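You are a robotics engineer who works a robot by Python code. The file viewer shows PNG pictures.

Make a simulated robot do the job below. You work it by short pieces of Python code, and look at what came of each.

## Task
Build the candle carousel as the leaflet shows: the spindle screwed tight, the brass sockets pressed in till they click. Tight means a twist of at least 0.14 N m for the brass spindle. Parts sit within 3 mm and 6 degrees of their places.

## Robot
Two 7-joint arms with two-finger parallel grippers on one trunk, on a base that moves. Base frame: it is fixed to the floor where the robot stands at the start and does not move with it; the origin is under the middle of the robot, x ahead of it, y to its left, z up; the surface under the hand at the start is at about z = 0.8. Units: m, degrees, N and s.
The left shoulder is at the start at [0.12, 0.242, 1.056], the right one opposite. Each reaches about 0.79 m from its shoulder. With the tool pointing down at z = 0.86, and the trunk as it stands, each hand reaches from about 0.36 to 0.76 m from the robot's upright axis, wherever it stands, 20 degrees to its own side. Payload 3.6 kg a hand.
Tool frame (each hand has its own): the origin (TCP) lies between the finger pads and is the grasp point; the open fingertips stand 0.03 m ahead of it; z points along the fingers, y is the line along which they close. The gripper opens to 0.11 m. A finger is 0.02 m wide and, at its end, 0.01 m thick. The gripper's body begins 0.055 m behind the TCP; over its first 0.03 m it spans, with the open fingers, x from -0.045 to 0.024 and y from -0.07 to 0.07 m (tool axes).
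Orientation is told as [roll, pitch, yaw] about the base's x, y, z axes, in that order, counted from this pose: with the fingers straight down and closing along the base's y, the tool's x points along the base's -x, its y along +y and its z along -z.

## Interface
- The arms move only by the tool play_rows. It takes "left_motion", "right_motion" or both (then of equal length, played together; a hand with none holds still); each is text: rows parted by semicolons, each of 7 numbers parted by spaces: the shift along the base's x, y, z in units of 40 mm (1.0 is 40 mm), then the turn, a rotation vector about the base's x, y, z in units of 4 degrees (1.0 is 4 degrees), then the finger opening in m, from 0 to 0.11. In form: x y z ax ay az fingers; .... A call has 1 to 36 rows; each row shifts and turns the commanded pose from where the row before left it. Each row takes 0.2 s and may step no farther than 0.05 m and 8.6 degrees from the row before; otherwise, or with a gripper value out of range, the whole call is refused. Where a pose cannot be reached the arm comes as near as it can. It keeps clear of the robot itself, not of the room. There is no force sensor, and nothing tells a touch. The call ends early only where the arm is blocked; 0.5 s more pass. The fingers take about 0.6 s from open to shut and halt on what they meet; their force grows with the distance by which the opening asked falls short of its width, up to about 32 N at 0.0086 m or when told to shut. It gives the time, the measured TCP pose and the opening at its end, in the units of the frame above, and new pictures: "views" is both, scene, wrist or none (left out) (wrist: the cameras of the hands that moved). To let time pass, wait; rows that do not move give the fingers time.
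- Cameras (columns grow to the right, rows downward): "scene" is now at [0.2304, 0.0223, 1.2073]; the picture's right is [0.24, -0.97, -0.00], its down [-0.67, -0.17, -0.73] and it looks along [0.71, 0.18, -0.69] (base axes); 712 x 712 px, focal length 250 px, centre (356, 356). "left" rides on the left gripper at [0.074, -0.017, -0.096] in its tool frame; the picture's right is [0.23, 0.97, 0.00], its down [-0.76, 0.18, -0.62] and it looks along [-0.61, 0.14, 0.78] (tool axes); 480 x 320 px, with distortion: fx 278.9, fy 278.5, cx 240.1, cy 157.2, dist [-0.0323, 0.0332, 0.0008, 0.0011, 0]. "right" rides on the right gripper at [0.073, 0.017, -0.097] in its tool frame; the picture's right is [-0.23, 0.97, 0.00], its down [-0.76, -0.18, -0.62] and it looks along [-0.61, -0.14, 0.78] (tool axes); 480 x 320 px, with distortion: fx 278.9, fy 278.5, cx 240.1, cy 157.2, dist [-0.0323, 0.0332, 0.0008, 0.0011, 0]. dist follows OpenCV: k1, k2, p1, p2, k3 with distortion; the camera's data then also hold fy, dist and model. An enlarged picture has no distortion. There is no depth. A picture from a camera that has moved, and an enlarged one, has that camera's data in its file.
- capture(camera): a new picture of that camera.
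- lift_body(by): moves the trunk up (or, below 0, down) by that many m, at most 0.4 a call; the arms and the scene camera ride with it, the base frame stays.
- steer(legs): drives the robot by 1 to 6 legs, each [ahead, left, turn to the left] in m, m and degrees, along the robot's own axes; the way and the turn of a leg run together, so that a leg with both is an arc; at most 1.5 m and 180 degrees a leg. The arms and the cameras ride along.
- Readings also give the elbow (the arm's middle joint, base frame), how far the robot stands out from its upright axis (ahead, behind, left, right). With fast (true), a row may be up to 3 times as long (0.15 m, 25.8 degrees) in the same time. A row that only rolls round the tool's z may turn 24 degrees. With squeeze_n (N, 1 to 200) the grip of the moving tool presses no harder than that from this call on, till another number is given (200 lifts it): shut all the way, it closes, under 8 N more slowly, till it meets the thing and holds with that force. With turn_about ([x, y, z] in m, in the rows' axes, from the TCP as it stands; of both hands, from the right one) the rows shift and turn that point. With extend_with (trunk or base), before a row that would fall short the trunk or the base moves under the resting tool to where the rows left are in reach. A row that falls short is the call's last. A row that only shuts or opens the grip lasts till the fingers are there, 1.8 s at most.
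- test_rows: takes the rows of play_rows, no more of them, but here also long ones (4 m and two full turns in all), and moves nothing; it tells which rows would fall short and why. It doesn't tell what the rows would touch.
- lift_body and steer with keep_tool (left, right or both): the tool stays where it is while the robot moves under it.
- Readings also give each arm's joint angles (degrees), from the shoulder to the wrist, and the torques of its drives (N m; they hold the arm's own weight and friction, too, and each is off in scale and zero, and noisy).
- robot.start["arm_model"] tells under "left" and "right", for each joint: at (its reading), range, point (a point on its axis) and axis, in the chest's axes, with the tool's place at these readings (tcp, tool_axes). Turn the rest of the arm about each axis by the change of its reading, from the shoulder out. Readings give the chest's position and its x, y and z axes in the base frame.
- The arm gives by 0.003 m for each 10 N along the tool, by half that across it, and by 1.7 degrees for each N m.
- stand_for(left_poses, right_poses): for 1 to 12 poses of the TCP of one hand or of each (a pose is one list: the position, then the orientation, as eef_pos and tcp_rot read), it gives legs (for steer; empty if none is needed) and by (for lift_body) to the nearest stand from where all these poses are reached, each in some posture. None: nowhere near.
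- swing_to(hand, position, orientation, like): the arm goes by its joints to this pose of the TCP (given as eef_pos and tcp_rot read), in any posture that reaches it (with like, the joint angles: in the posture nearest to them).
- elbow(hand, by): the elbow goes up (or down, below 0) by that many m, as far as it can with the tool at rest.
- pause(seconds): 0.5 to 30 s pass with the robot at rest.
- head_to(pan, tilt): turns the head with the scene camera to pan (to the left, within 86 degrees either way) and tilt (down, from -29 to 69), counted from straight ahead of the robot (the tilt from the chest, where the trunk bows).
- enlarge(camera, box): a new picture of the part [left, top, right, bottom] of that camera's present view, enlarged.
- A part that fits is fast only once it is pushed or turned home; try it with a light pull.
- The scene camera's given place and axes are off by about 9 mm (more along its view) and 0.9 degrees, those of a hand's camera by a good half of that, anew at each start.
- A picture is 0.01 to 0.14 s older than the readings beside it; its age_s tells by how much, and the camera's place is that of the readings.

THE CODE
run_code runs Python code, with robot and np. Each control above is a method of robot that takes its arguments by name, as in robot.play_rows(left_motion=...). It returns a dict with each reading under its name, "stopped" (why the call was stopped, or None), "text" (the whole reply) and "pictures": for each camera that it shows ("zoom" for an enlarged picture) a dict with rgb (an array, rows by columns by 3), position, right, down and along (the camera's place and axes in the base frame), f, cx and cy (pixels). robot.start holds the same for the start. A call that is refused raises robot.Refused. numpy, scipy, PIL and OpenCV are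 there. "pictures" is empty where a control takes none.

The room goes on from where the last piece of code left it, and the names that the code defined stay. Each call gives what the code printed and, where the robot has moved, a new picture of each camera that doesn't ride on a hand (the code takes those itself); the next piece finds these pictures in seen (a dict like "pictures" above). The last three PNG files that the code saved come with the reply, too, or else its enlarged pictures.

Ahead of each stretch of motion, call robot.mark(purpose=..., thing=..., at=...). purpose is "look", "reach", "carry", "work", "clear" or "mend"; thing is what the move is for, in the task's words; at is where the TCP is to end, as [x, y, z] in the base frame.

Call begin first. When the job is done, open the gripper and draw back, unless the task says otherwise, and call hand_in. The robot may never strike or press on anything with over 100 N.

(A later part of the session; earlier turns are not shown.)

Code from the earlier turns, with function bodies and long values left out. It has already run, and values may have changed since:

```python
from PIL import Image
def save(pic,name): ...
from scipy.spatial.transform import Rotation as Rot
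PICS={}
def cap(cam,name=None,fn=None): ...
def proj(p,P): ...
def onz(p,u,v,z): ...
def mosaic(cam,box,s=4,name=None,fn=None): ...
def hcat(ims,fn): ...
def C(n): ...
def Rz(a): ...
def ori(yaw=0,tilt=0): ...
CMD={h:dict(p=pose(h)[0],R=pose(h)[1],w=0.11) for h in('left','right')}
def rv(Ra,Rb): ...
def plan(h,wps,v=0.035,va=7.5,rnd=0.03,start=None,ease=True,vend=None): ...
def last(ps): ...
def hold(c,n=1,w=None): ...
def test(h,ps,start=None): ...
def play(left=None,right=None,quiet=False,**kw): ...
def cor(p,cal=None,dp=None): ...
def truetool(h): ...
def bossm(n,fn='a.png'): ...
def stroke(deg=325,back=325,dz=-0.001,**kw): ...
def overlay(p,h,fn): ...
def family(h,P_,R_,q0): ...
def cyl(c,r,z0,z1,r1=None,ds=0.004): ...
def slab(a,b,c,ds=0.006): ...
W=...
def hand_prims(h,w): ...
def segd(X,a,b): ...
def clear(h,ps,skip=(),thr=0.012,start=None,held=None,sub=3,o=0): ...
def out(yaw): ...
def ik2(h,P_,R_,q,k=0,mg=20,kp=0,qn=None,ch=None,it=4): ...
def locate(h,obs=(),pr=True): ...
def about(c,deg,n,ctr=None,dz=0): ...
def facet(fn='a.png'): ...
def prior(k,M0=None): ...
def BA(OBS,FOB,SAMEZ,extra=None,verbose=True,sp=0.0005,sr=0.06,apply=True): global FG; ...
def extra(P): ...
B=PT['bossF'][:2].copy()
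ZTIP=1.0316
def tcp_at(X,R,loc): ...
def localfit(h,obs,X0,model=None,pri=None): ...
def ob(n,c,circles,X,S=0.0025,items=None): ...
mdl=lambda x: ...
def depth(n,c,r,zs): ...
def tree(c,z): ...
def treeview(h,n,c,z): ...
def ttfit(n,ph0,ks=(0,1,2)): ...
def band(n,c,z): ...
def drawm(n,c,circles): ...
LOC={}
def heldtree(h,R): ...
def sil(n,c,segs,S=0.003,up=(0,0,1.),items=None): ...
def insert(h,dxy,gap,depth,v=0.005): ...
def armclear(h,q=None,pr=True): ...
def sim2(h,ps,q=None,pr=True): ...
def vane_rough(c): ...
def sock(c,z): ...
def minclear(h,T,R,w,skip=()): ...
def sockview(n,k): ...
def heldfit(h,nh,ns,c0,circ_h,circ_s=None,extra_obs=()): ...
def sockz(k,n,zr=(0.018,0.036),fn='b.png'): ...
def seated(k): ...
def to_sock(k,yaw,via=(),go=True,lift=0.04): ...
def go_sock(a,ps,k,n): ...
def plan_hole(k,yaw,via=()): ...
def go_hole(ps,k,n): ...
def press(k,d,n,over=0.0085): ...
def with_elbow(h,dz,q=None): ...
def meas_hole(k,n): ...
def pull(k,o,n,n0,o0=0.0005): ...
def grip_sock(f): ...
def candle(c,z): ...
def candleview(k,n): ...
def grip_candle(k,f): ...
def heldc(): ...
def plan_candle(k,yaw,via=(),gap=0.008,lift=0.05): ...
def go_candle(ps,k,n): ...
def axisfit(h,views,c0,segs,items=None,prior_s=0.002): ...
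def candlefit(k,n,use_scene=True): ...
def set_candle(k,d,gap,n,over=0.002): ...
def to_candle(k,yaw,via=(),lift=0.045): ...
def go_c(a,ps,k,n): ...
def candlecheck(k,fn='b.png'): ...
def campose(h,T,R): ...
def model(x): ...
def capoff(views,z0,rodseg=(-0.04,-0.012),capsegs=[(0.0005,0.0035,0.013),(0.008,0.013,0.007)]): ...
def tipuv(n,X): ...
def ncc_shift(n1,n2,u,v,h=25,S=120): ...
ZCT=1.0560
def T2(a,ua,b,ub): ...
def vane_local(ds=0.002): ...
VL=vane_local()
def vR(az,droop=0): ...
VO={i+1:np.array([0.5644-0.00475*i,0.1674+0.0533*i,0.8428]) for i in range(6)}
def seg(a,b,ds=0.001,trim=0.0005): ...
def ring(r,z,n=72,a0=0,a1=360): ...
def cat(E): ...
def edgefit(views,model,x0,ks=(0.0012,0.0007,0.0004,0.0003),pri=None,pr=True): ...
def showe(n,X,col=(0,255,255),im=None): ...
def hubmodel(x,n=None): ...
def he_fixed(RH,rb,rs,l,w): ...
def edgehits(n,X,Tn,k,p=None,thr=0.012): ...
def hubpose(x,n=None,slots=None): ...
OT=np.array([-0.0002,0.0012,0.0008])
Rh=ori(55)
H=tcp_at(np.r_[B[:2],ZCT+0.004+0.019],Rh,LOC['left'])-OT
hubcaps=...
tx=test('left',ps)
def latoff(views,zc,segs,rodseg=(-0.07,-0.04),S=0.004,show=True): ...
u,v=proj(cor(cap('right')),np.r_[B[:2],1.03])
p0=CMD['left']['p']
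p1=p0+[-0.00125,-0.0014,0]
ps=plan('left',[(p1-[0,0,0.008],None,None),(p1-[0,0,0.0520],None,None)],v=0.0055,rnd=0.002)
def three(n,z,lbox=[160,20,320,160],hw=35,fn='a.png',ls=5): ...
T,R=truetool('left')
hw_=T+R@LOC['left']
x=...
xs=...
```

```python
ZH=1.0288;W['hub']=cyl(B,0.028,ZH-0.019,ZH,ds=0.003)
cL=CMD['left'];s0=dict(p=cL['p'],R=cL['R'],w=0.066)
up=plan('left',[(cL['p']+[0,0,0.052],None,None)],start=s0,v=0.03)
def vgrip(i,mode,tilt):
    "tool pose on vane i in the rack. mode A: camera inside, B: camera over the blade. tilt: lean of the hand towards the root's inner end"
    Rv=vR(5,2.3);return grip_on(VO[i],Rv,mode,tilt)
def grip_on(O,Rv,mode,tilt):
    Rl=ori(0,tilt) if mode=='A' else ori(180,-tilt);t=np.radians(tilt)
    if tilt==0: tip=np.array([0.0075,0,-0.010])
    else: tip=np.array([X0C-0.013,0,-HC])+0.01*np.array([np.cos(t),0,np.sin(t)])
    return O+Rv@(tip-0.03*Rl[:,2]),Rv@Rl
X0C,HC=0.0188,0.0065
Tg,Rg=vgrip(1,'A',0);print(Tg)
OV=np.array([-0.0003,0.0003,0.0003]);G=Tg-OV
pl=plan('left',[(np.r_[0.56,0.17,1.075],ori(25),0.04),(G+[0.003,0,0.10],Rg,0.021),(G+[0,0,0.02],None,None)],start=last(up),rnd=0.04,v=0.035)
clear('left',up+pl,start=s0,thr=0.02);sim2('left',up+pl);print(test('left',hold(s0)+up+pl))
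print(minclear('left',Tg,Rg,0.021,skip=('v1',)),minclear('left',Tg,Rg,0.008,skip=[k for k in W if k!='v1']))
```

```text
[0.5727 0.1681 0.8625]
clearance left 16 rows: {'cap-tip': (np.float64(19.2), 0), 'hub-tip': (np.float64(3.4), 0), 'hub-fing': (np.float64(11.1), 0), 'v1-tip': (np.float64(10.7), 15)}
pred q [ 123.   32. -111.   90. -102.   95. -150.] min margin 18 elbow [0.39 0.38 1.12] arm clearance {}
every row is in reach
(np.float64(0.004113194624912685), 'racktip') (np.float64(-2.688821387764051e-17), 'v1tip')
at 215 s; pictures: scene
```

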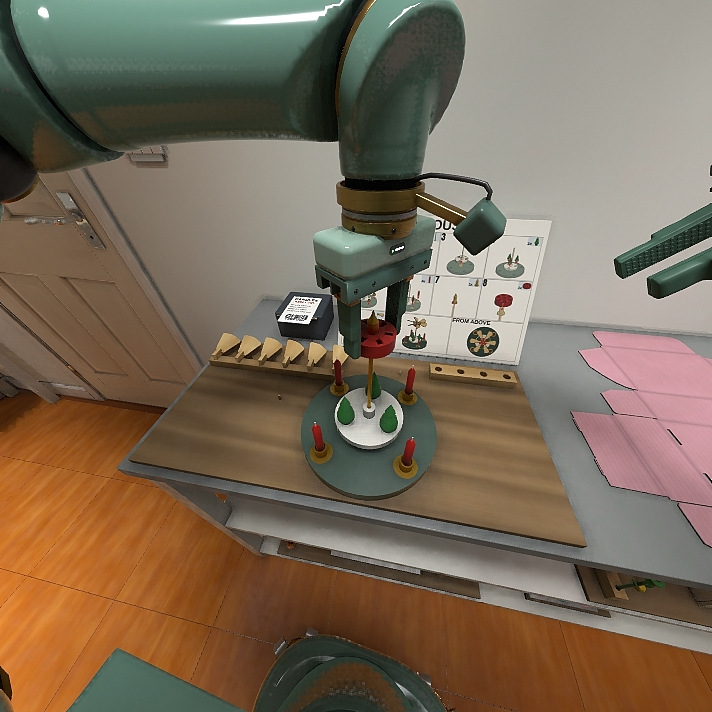

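```python
robot.mark(purpose='clear',thing='red hub',at=up[-1][0].tolist())
r=play(left=hold(s0)+up,quiet=True,squeeze_n=12)
robot.mark(purpose='reach',thing='vane',at=G.tolist())
r=play(left=pl);locate('left');locate('right')
mosaic('left',[140,10,340,170],5,'L63')
def hubviews(n,hw=40):
    u,v=proj(cor(cap('scene')),np.r_[B[:2],1.028]);mosaic('scene',[u-hw,v-hw,u+hw,v+hw],712/(2*hw+1),'S'+n)
    u,v=proj(cor(cap('right')),np.r_[B[:2],1.02]);mosaic('right',[u-38,v-45,u+38,v+45],6,'R'+n)
hubviews('63')
XH=np.r_[B[:2],ZH,np.radians(33.4)*0.02,0,0]
xs=edgefit(['S63'],hubpose,XH,ks=(0.002,0.0012,0.0007,0.0004),pri=lambda y:[y[4]/0.001,y[5]/0.001,(y[0]-B[0])/0.0005]);print(xs[:3],np.degrees(xs[3:]/0.02))
hcat([showe('S63',hubpose(xs)[0]),PICS['R63']['rgb'][::-1,::-1]],'a.png');save(PICS['L63'],'b.png')
```

```text
left t 219.3 [0.5739 0.1686 0.8829] [0.2, 2.1, 4.9] w 0.0237 err mm [0.9 0.8 0.7] deg [ 0.22 -0.18 -0.11] 
   q [122.9, 31.6, -111.0, 90.1, -102.7, 95.2, -149.8] tau [16.3, -0.05, 6.15, -1.89, 0.13, 0.02, -0.07]
locate left off mm [ 0.06 -0.32  0.73] deg [ 0.22 -0.14 -0.14] res []
locate right off mm [-1.97 -0.87 -0.46] deg [-0.04  0.07 -0.16] res []
edgefit n 279 inl 0.88
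[0.4665 0.0725 1.0284] [33.4607  0.5011  0.0814]
[(712, 712, 3), (543, 481, 3)]
at 219 s; pictures: scene, a.png, b.png
```

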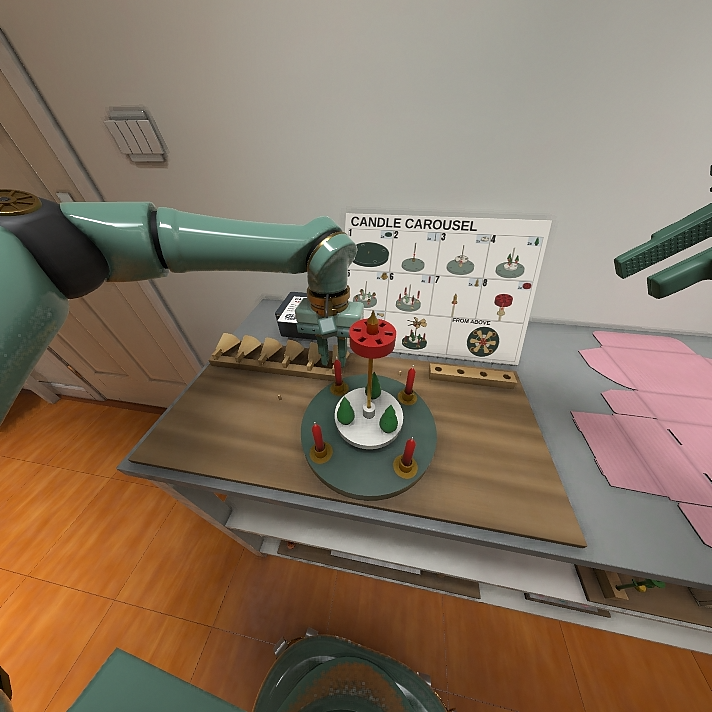

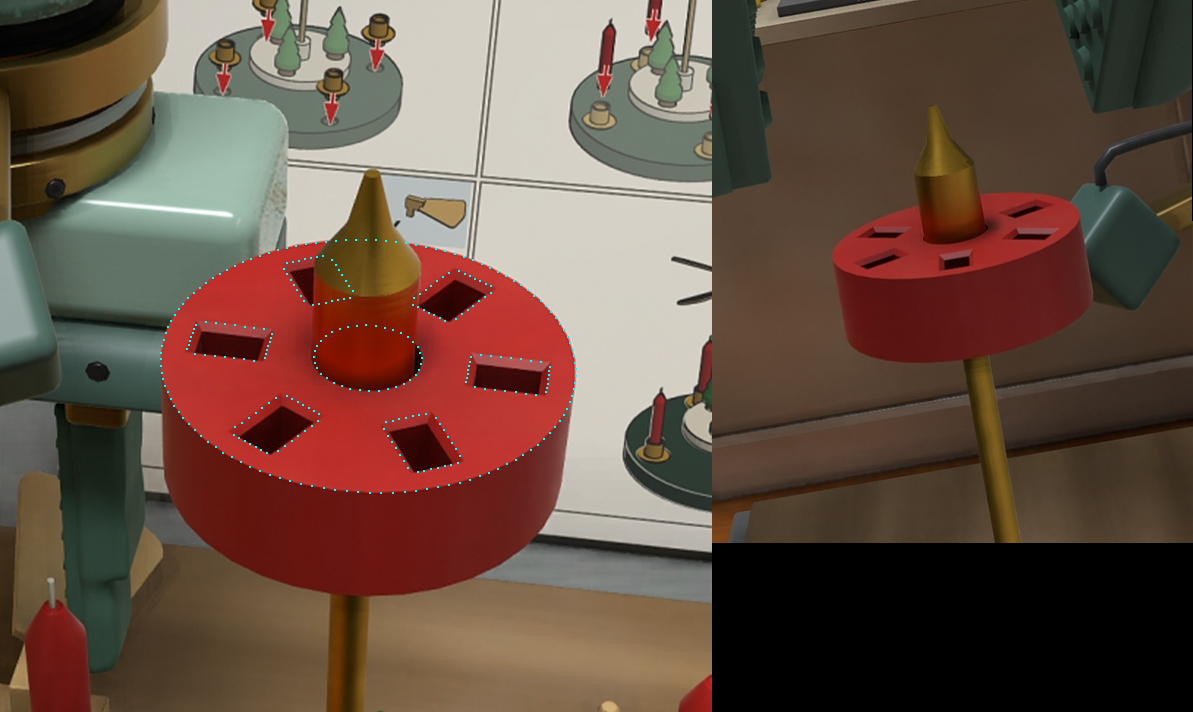

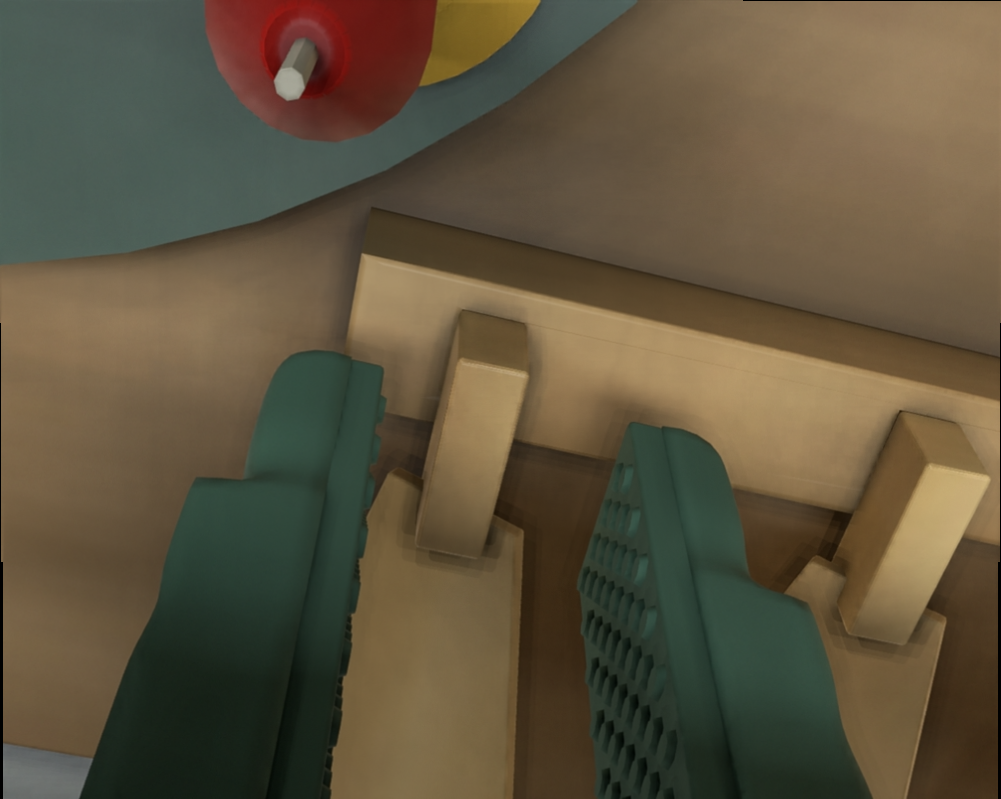

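```python
VS=np.array([0.0235,0.008,0.014,0.0195,0.009,0.00229,np.radians(27)*0.02,-0.0046])
def segn(a,b,n,t0=0.1,t1=0.9):
    a,b=np.array(a,float),np.array(b,float);s=np.linspace(t0,t1,n)[:,None];t=b-a;return a+s*t,np.tile(t/np.linalg.norm(t),(n,1))
def vane_edges(S,cam,peg=None):
    "cam: camera place in the vane frame"
    L,Wd,Hh,xb,hw,sl,pt,zc=S;w=Wd/2;pt=pt/0.02;sl=sl*100;E=[]
    inner=cam[0]<0;side={1:cam[1]>0.004,-1:cam[1]<-0.004}
    E+=[segn([0,-w,0],[0,w,0],9),segn([L,-w,0],[L,w,0],9)]
    for s in(1,-1):
        E.append(segn([0,s*w,0],[L,s*w,0],20,0.05,0.95))
        if inner or side[s]: E.append(segn([0,s*w,0],[0,s*w,-Hh],11))
        if side[s]: E.append(segn([0,s*w,-Hh],[0.016,s*w,-Hh],12))
        u=np.array([0,s*np.cos(pt),np.sin(pt)*s]);c=lambda x:np.array([x,0,zc])+u*(hw+(x-xb)*sl)
        E.append(segn(c(xb),c(0.068),30,0.04,1))
    if inner: E.append(segn([0,-w,-Hh],[0,w,-Hh],9))
    return cat(E)
def vRx(x): return Rz(np.degrees(x[3]/0.02))@Rot.from_euler('yx',[x[4]/0.02,x[5]/0.02]).as_matrix()
def vanepose(x,n,S=None,x0=None):
    x0=x if x0 is None else x0
    X,Tn=vane_edges(VS if S is None else S,vRx(x0).T@(C(n)['position']-x0[:3]));R=vRx(x);return X@R.T+x[:3],Tn@R.T
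def vx(O,az,dr=0,ro=0): return np.r_[O,np.radians([az,dr,ro])*0.02]
def vstr(x): return f'O {x[:3].round(4)} az/droop/roll {np.degrees(x[3:6]/0.02).round(2)}'
def vfit(views,x0,ks=(0.0012,0.0007,0.0004,0.0003),sp=0.002,sa=2.,pr=True):
    x0=np.array(x0);s=np.r_[np.ones(3)*sp,np.radians(np.ones(3)*sa)*0.02]
    x=edgefit(views,lambda y,n:vanepose(y,n,None,x0),x0,ks=ks,pri=lambda y:(y-x0)/s,pr=pr)
    if pr: print(vstr(x))
    return x
pL=C('L63')
print(onz(pL,495,366,0.8428),onz(pL,958,471,0.8428))
x1=vfit(['L63'],vx(onz(pL,495,366,0.8428),5,2.3),sp=0.0005);x2=vfit(['L63'],vx(onz(pL,958,471,0.8428),5,2.3),sp=0.0005)
im=showe('L63',vanepose(x1,'L63')[0]);im=showe('L63',vanepose(x2,'L63')[0],im=im);Image.fromarray(im).save('a.png')
ims=[]
for i,n in((2,'Sv23'),(3,'Sv23'),(4,'Sv456'),(5,'Sv456'),(6,'Sv456')):
    xx=vfit([n],vx(VO[i],5,2.3),sp=0.0005)
    if i in(2,4): im=showe(n,vanepose(xx,n)[0]);ims.append(im)
    else: showe(n,vanepose(xx,n)[0],im=im)
hcat(ims,'b.png')
```

```text
[0.563  0.1668 0.8428] [0.5585 0.2208 0.8428]
edgefit n 141 inl 0.79
O [0.5627 0.1666 0.8431] az/droop/roll [5.2  1.3  0.33]
edgefit n 125 inl 0.81
O [0.558  0.2206 0.8435] az/droop/roll [ 3.75 -0.03  0.31]
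edgefit n 137 inl 0.72
O [0.5599 0.221  0.8431] az/droop/roll [ 5.83  5.72 -1.84]
edgefit n 135 inl 0.75
O [0.5548 0.2745 0.8434] az/droop/roll [ 5.7   4.69 -1.33]
edgefit n 140 inl 0.77
O [0.5444 0.3225 0.8504] az/droop/roll [ 6.    4.65 -0.36]
edgefit n 122 inl 0.73
O [0.5403 0.3759 0.8493] az/droop/roll [4.91 3.1  4.52]
edgefit n 69 inl 0.68
O [0.5408 0.4338 0.843 ] az/droop/roll [5.3  2.   3.73]
[(712, 769, 3), (712, 1068, 3)]
at 219 s; pictures: a.png, b.png
```

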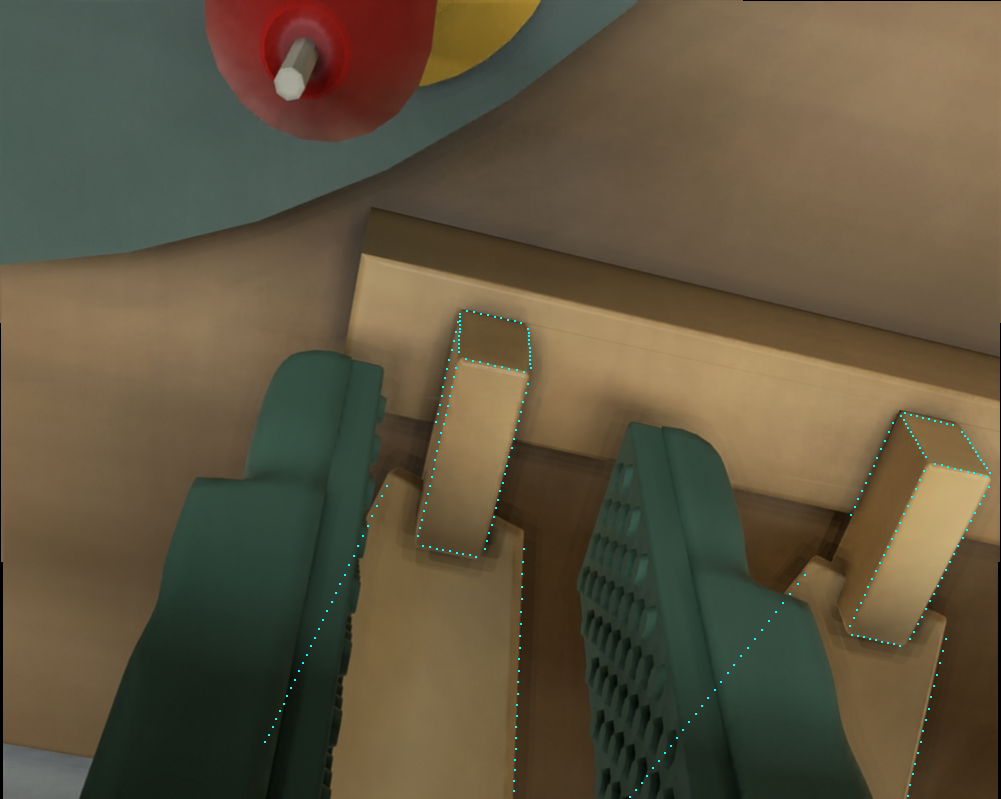

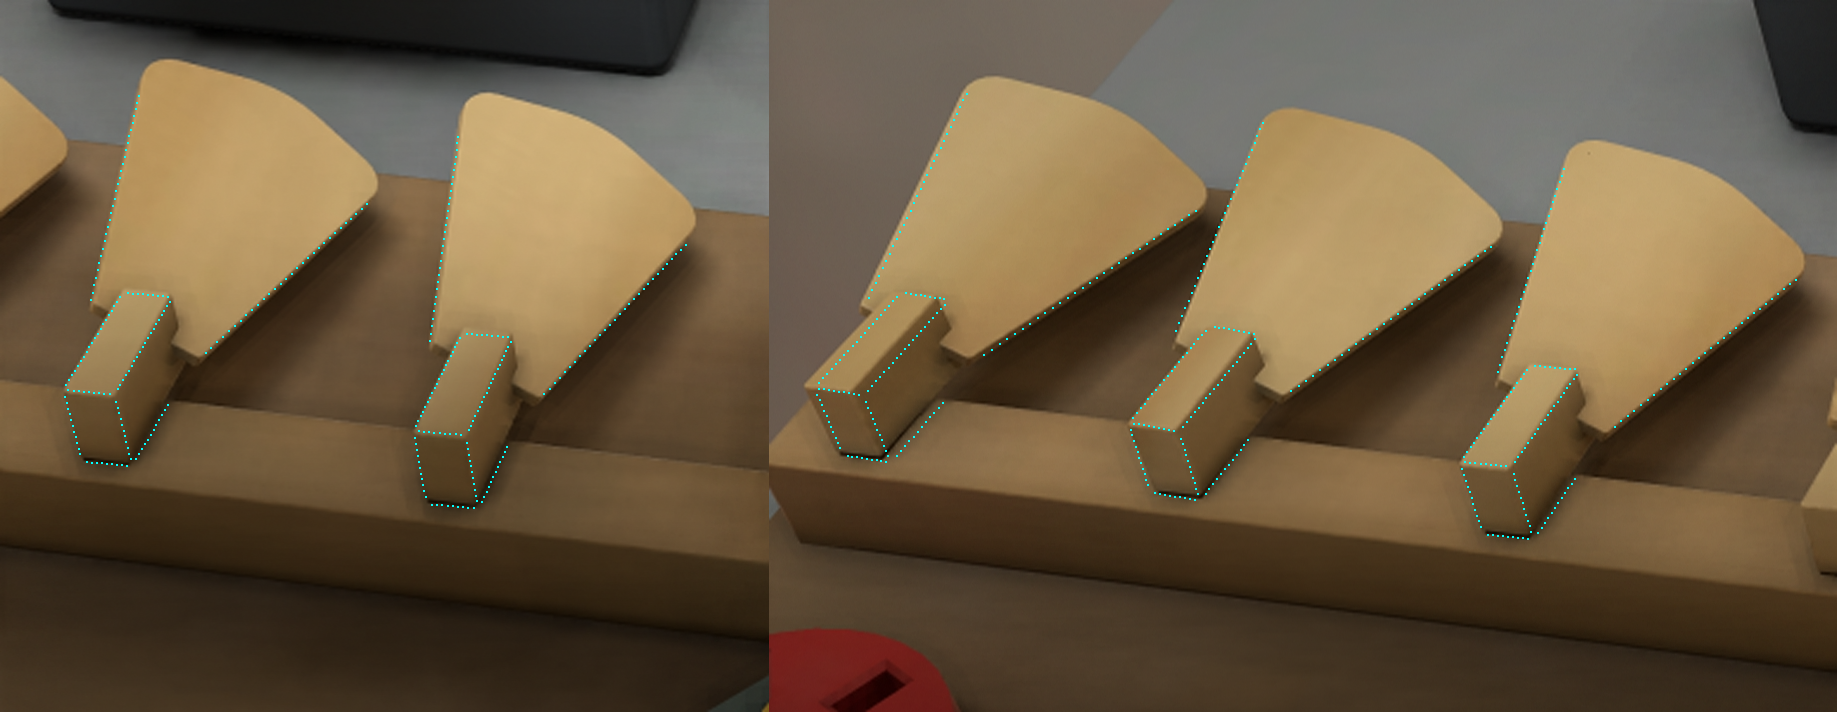

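```python
def hard(v): return np.repeat(np.array(v,float)/8,64)
pairs=[(1,'L63'),(2,'L63'),(2,'Sv23'),(3,'Sv23'),(1,'Rv'),(2,'Rv'),(3,'Rv'),(4,'Sv456'),(5,'Sv456'),(6,'Sv456'),(6,'L52')]
vw=['L63','Sv23','Rv','Sv456','L52']
O0={1:[0.5638,0.1672],2:[0.5594,0.2209],3:[0.5549,0.2744],4:[0.5499,0.3277],5:[0.5451,0.3811],6:[0.5400,0.4343]}
y0=np.r_[VS,0.8428,np.radians(2.3)*0.02,np.concatenate([np.r_[O0[i],np.radians(5)*0.02,0] for i in range(1,7)]),np.zeros(15)]
sg=np.r_[0.001,0.0002,0.001,0.001,0.001,0.0005,0.002,0.001,0.001,0.0005,np.tile([0.002,0.002,0.0005,0.0005],6),np.repeat([0.0007,0.0003,0.0008,0.0003,0.0008],3)]
def vxi(y,i): a=y[10+4*(i-1):14+4*(i-1)];return np.r_[a[:2],y[8],a[2],y[9],a[3]]
def jm(y,n):
    d=y[34+3*vw.index(n):37+3*vw.index(n)];X,Tn=cat([vanepose(vxi(y,i),n,y[:8],vxi(y0,i)) for i,m in pairs if m==n]);return X+d,Tn
y=y0.copy();y[34:37]=[-0.001,-0.0003,0];y[40:43]=[0,0,0]
y=edgefit(vw,jm,y,ks=(0.0009,0.0006,0.0004,0.0003),pri=lambda y:hard((y-y0)/sg))
print('shape',(y[:8]*1000).round(2),np.degrees(y[6]/0.02));print((y[34:]*1000).round(2).reshape(5,3))
for i in range(1,7): print(i,vstr(vxi(y,i)))
hcat([showe('L63',jm(y,'L63')[0]),showe('Rv',jm(y,'Rv')[0])],'a.png');hcat([showe('Sv23',jm(y,'Sv23')[0]),showe('Sv456',jm(y,'Sv456')[0])],'b.png');Image.fromarray(showe('L52',jm(y,'L52')[0])).save('c.png')
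```

```text
edgefit n 4617 inl 0.92
shape [23.62  7.95 13.88 19.46  8.9   2.4  10.24 -5.18] 29.324860106099354
[[-0.58 -0.08  0.27]
 [-0.09  0.01 -0.  ]
 [ 0.92 -0.29 -1.48]
 [-0.01  0.2   0.01]
 [-0.16 -1.57  1.93]]
1 O [0.5629 0.1664 0.844 ] az/droop/roll [5.53 1.98 1.43]
2 O [0.5584 0.2203 0.844 ] az/droop/roll [ 4.8   1.98 -0.44]
3 O [0.5538 0.2739 0.844 ] az/droop/roll [ 4.66  1.98 -0.28]
4 O [0.5491 0.3274 0.844 ] az/droop/roll [ 4.63  1.98 -0.89]
5 O [0.5446 0.381  0.844 ] az/droop/roll [4.59 1.98 0.07]
6 O [0.5398 0.4345 0.844 ] az/droop/roll [ 4.61  1.98 -0.38]
[(799, 1001, 3), (646, 960, 3)]
[(712, 769, 3), (712, 1068, 3)]
at 219 s; pictures: a.png, b.png, c.png
```

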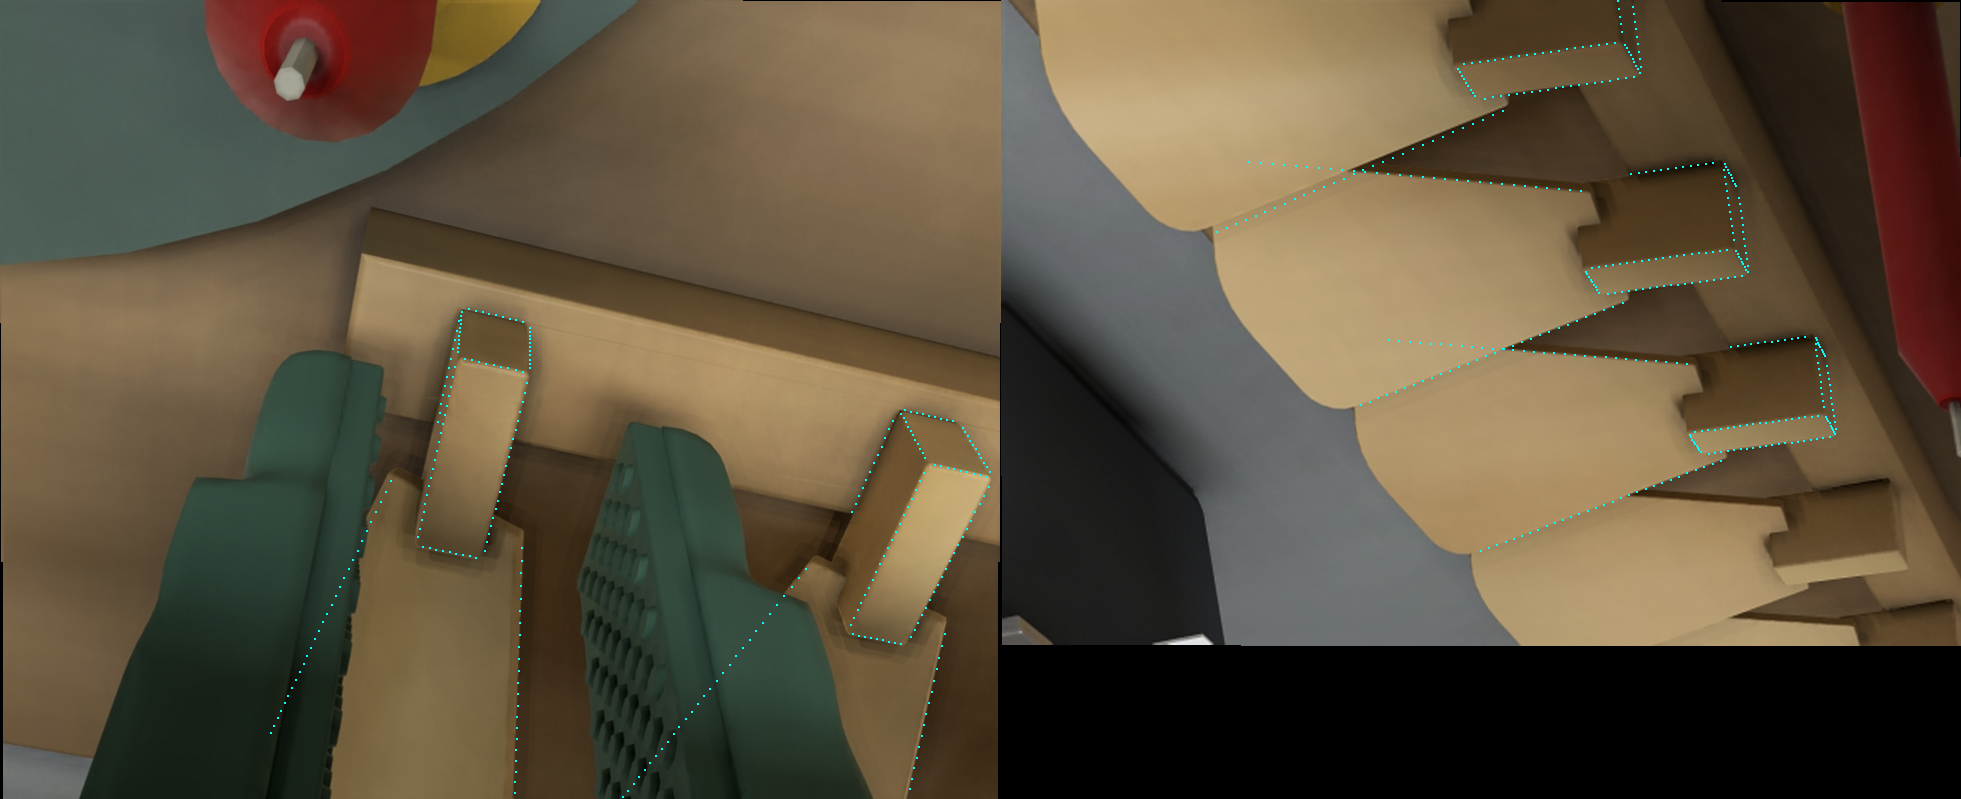

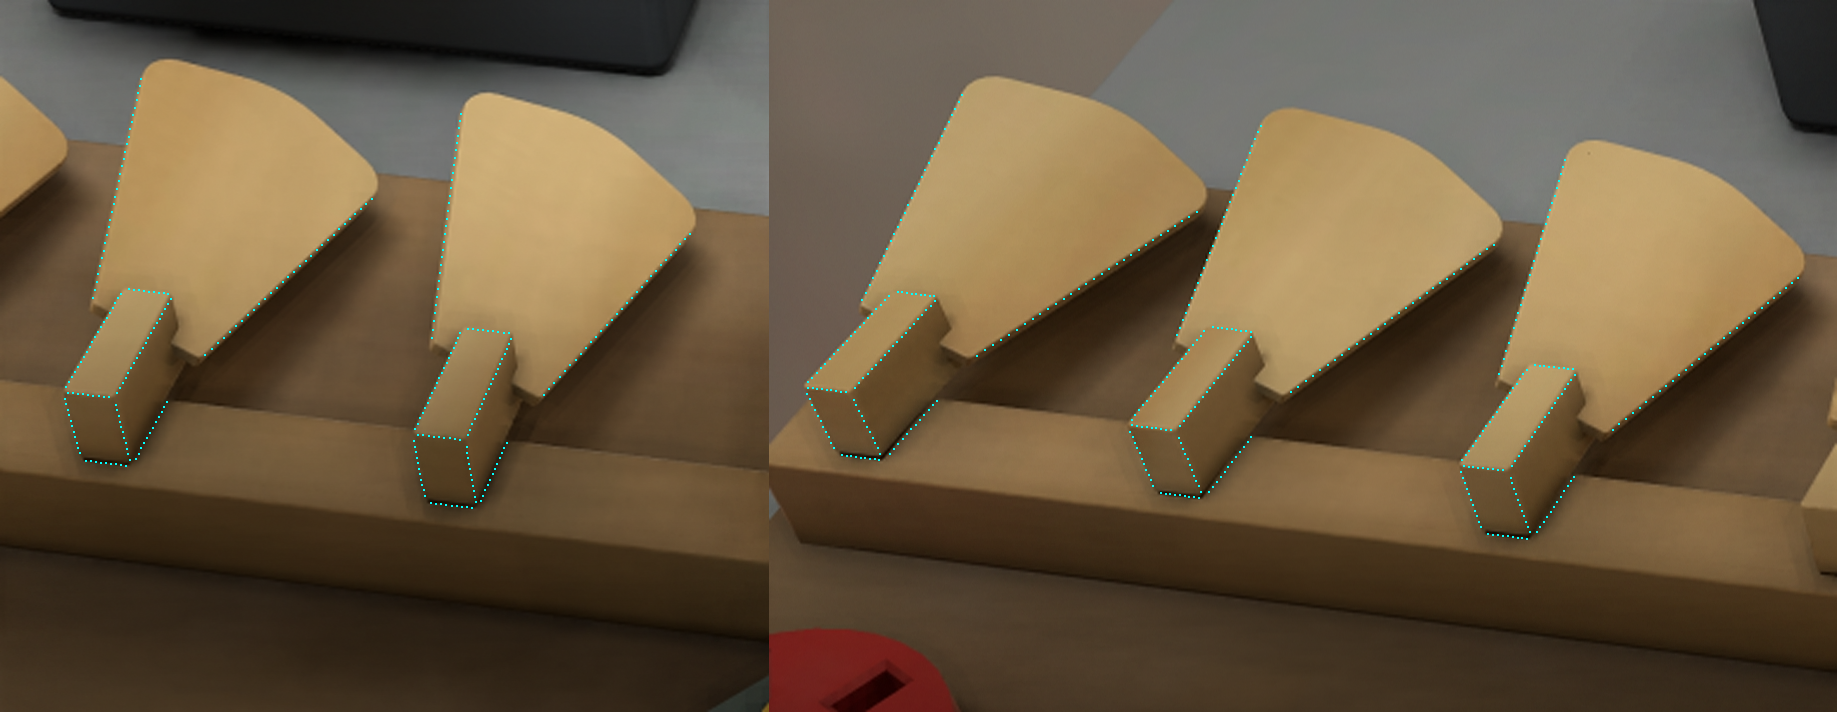

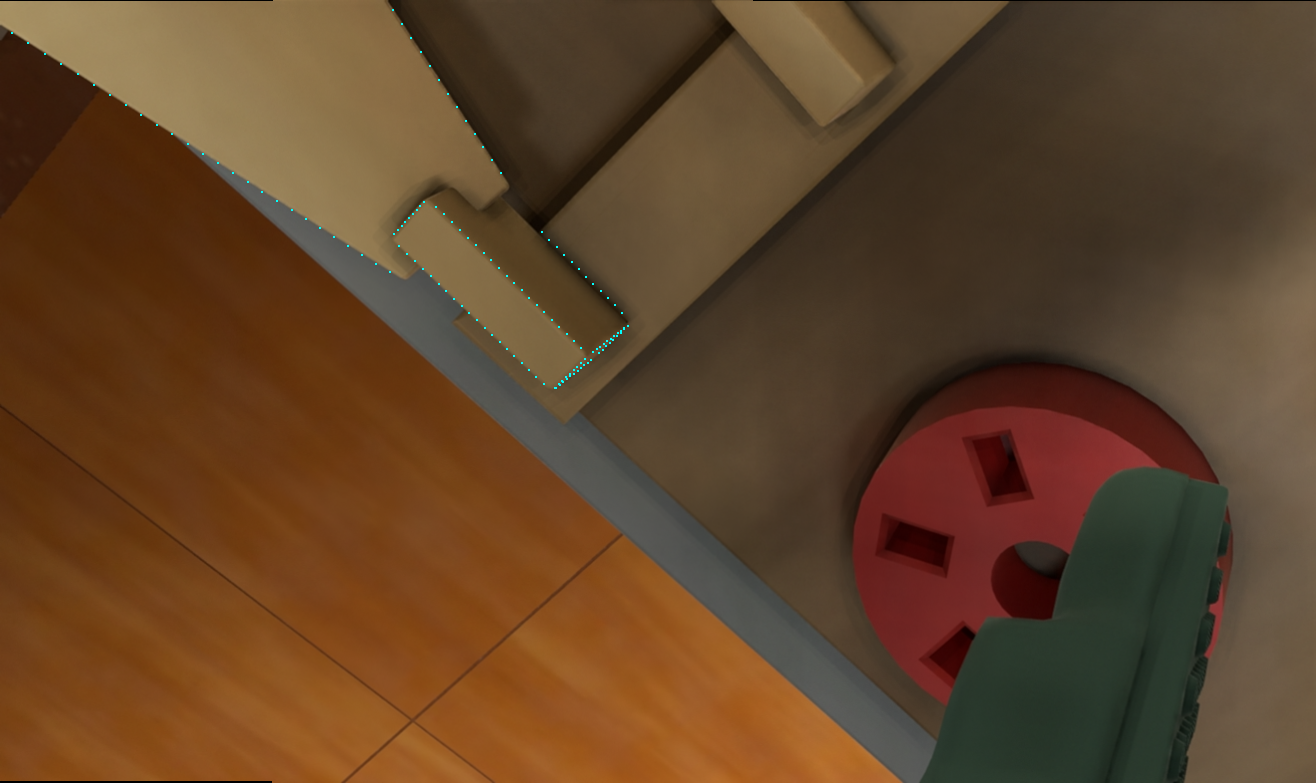

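```python
VS=y[:8].copy();VS[1]=0.008
VO={i:np.r_[vxi(y,i)[:2],0.8438] for i in range(1,7)}
for i in VO: W['v%d'%i]=VO[i]+VL@vR(4.8,2.0).T
YC=0.0008
def grip_on(O,Rv,mode,tilt):
    Rl=ori(0,tilt) if mode=='A' else ori(180,-tilt);t=np.radians(tilt)
    if tilt==0: tip=np.array([0.0075,0,-0.010])
    else: tip=np.array([X0C-0.013,0,-HC])+0.01*np.array([np.cos(t),0,np.sin(t)])
    return O+Rv@(tip-0.03*Rl[:,2]-YC*Rl[:,1]),Rv@Rl
def vgrip(i,mode,tilt): return grip_on(VO[i],vR(4.8,2.0),mode,tilt)
def vfit(views,x0,ks=(0.0012,0.0007,0.0004,0.0003),sp=(0.002,0.002,0.0005),sa=(1.,0.3,0.5),pr=True):
    x0=np.array(x0);s=np.r_[sp,np.radians(sa)*0.02]
    x=edgefit(views,lambda y,n:vanepose(y,n,None,x0),x0,ks=ks,pri=lambda y:hard((y-x0)/s),pr=pr)
    if pr: print(vstr(x))
    return x
x1=vfit(['L63'],vx(VO[1]+[-0.0006,0,0.0003],4.8,2.0))
Tg,Rg=grip_on(x1[:3],vR(4.8,2.0),'A',0);T,R=truetool('left');d=Tg-T;print('move',d*1000,np.degrees(rv(R,Rg)))
G2=CMD['left']['p']+d
ps=plan('left',[(G2,Rg,0.018)],v=0.012)
robot.mark(purpose='reach',thing='vane',at=G2.tolist())
r=play(left=ps+hold(last(ps),1)+hold(last(ps),1,0.0),squeeze_n=12);locate('left')
mosaic('left',[160,40,320,170],6,'L64')
x1b=vfit(['L64'],x1,sp=(0.002,0.002,0.001));T,R=truetool('left');print('root origin in tool',R.T@(x1b[:3]-T)*1000)
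Image.fromarray(showe('L64',vanepose(x1b,'L64')[0])).save('a.png')
```

```text
edgefit n 511 inl 0.92
O [0.5627 0.1666 0.8432] az/droop/roll [5.31 1.71 0.19]
move [ -2.1009  -1.0046 -19.9719] [-0.1899 -0.1593 -0.0616]
left t 221.6 [0.5703 0.1671 0.8639] [-0.1, 2.3, 4.7] w 0.0069 err mm [-0.6  0.3  1.7] deg [-0.12  0.29 -0.1 ] 
   q [120.7, 32.1, -111.1, 91.1, -103.6, 92.9, -148.1] tau [15.95, 1.51, 5.72, -2.1, -0.3, 0.01, -0.09]
locate left off mm [-0.95 -0.29  0.17] deg [-0.19  0.25 -0.03] res []
edgefit n 459 inl 0.94
O [0.5621 0.1666 0.8437] az/droop/roll [4.7  1.8  0.78]
root origin in tool [ 7.0846  0.818  18.9709]
at 222 s; pictures: scene, a.png
```

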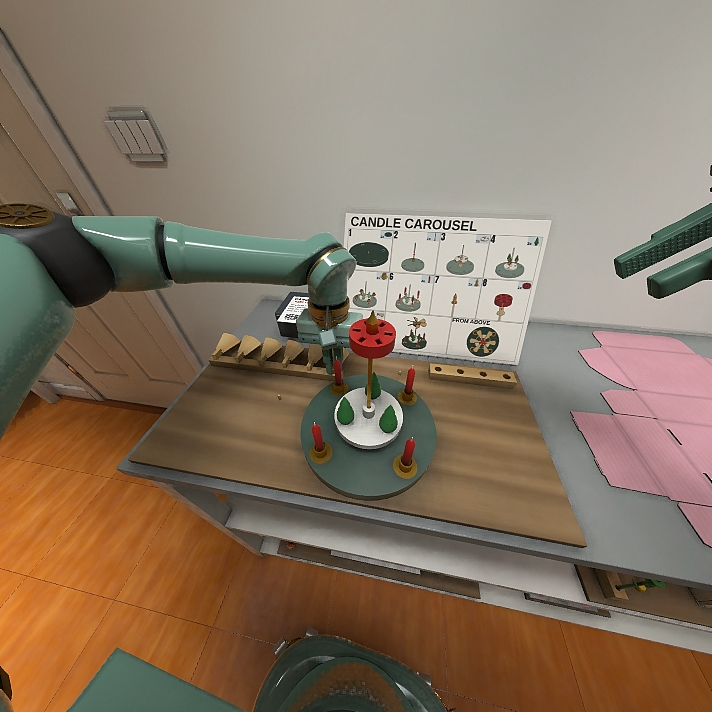

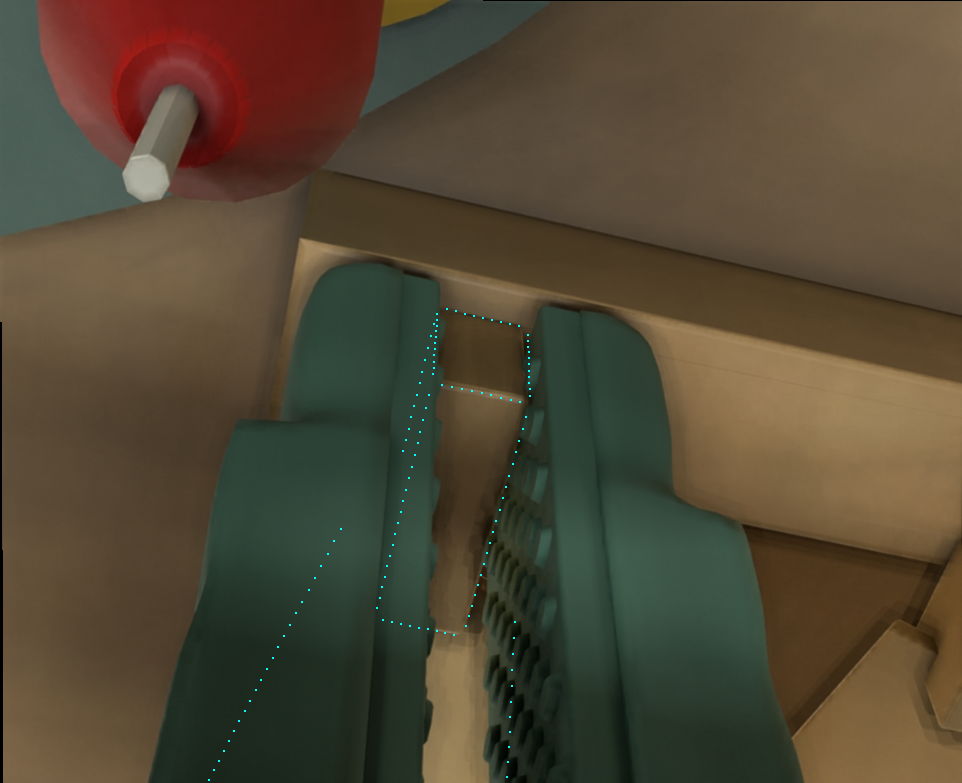

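```python
from scipy.spatial import cKDTree
PEG=np.vstack([slab([0.002,s*0.0022,-0.014],[0.010,s*0.0022,-0.014],[0.002,s*0.0022,-0.029],0.002) for s in(1,-1)])
def vclear(ps,skip=(),thr=0.015,start=None,o=0):
    c=start or CMD['left'];prev=(c['p'],c['R']);best={};Pt=np.vstack([VL,PEG])@HV['R'].T+HV['p'];tr={k:cKDTree(X) for k,X in W.items() if k not in skip and k not in('board','table')}
    for i,cur in enumerate(ps):
        r=rv(prev[1],cur[1])
        for f in(0.33,0.67,1):
            X=Pt@(Rot.from_rotvec(r*f).as_matrix()@prev[1]).T+prev[0]+f*(cur[0]-prev[0])+o
            for k,t in tr.items():
                d=t.query(X,distance_upper_bound=thr)[0].min()
                if d<best.get(k,(thr,))[0]: best[k]=(d,i)
        prev=cur
    print('held clearance',{k:(round(float(d)*1000,1),i) for k,(d,i) in best.items()})
def vane_goal(az,lift,c=None):
    c=np.r_[B[:2],ZH] if c is None else c
    Rv=vR(az,0);O=c+Rv@[0.013,0,0.0139+lift];R=Rv@HV['R'].T;return O-R@HV['p'],R
HV={'p':np.array([0.0072,0.0008,0.0193]),'R':ori(0).T}
W.pop('v1');p0=CMD['left']['p'];AZ=33.5
H,Rh=vane_goal(AZ,0.021);H=H-OT
ps=plan('left',[(p0+[0,0,0.022],None,None)],v=0.009)[:-1]
ps=ps+plan('left',[(p0+[0.004,0.004,0.12],None,None),(np.r_[0.555,0.145,H[2]+0.015],Rh,None),(H+[0.003,0.002,0.012],None,None),(H,None,None)],start=last(ps),v=0.03,rnd=0.04)
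clear('left',ps,held=(0.008,[]),thr=0.02);vclear(ps,o=OT*0.5);sim2('left',ps);tx=test('left',ps);print(tx)
```

```text
clearance left 16 rows: {'base-tip': (np.float64(8.4), 0), 'rack-tip': (np.float64(5.4), 0), 'shFL-tip': (np.float64(18.2), 0), 'cap-tip': (np.float64(7.2), 15)}
held clearance {'rack': (1.8, 1), 'cap': (8.0, 15), 'hub': (5.5, 15), 'rod': (12.4, 15)}
pred q [ 144.   24. -100.   94.  -94.  115. -116.] min margin 16 elbow [0.36 0.34 1.23] arm clearance {}
every row is in reach
at 222 s; pictures: scene
```

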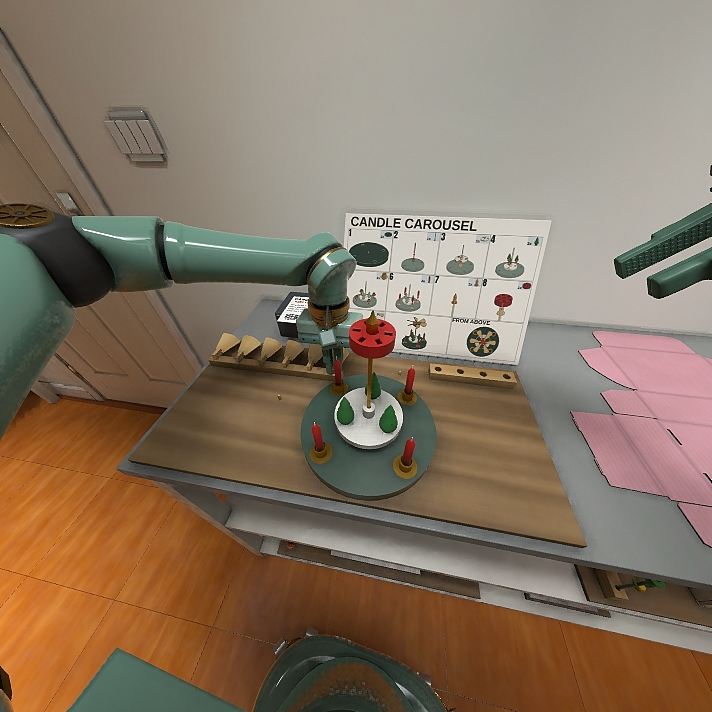

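```python
robot.mark(purpose='carry',thing='vane',at=H.tolist())
r=play(left=ps);locate('left');locate('right')
def vviews(n,lbox=[140,10,340,170],ls=5):
    mosaic('left',lbox,ls,'L'+n)
    u,v=proj(cor(cap('scene')),np.r_[B[:2],1.04]);mosaic('scene',[u-90,v-60,u+90,v+70],7,'S'+n)
    u,v=proj(cor(cap('right')),np.r_[B[:2],1.02]);mosaic('right',[u-85,v-45,u+85,v+45],6,'R'+n)
vviews('65');save(PICS['L65'],'a.png');save(PICS['S65'],'b.png');Image.fromarray(PICS['R65']['rgb'][::-1,::-1]).save('c.png')
```

```text
left t 225.2 [0.4832 0.0848 1.084 ] [0.2, 0.1, 33.5] w 0.0068 err mm [-0.7  2.2  1.8] deg [ 0.11  0.19 -0.  ] 
   q [144.6, 23.8, -99.3, 94.0, -93.6, 116.1, -116.5] tau [13.33, 1.45, 5.65, -3.75, 0.08, -0.17, -0.11]
locate left off mm [-0.68  2.08  1.7 ] deg [0.06 0.17 0.01] res []
locate right off mm [-1.8  -0.73 -0.61] deg [-0.05  0.11 -0.12] res []
at 225 s; pictures: scene, a.png, b.png, c.png
```

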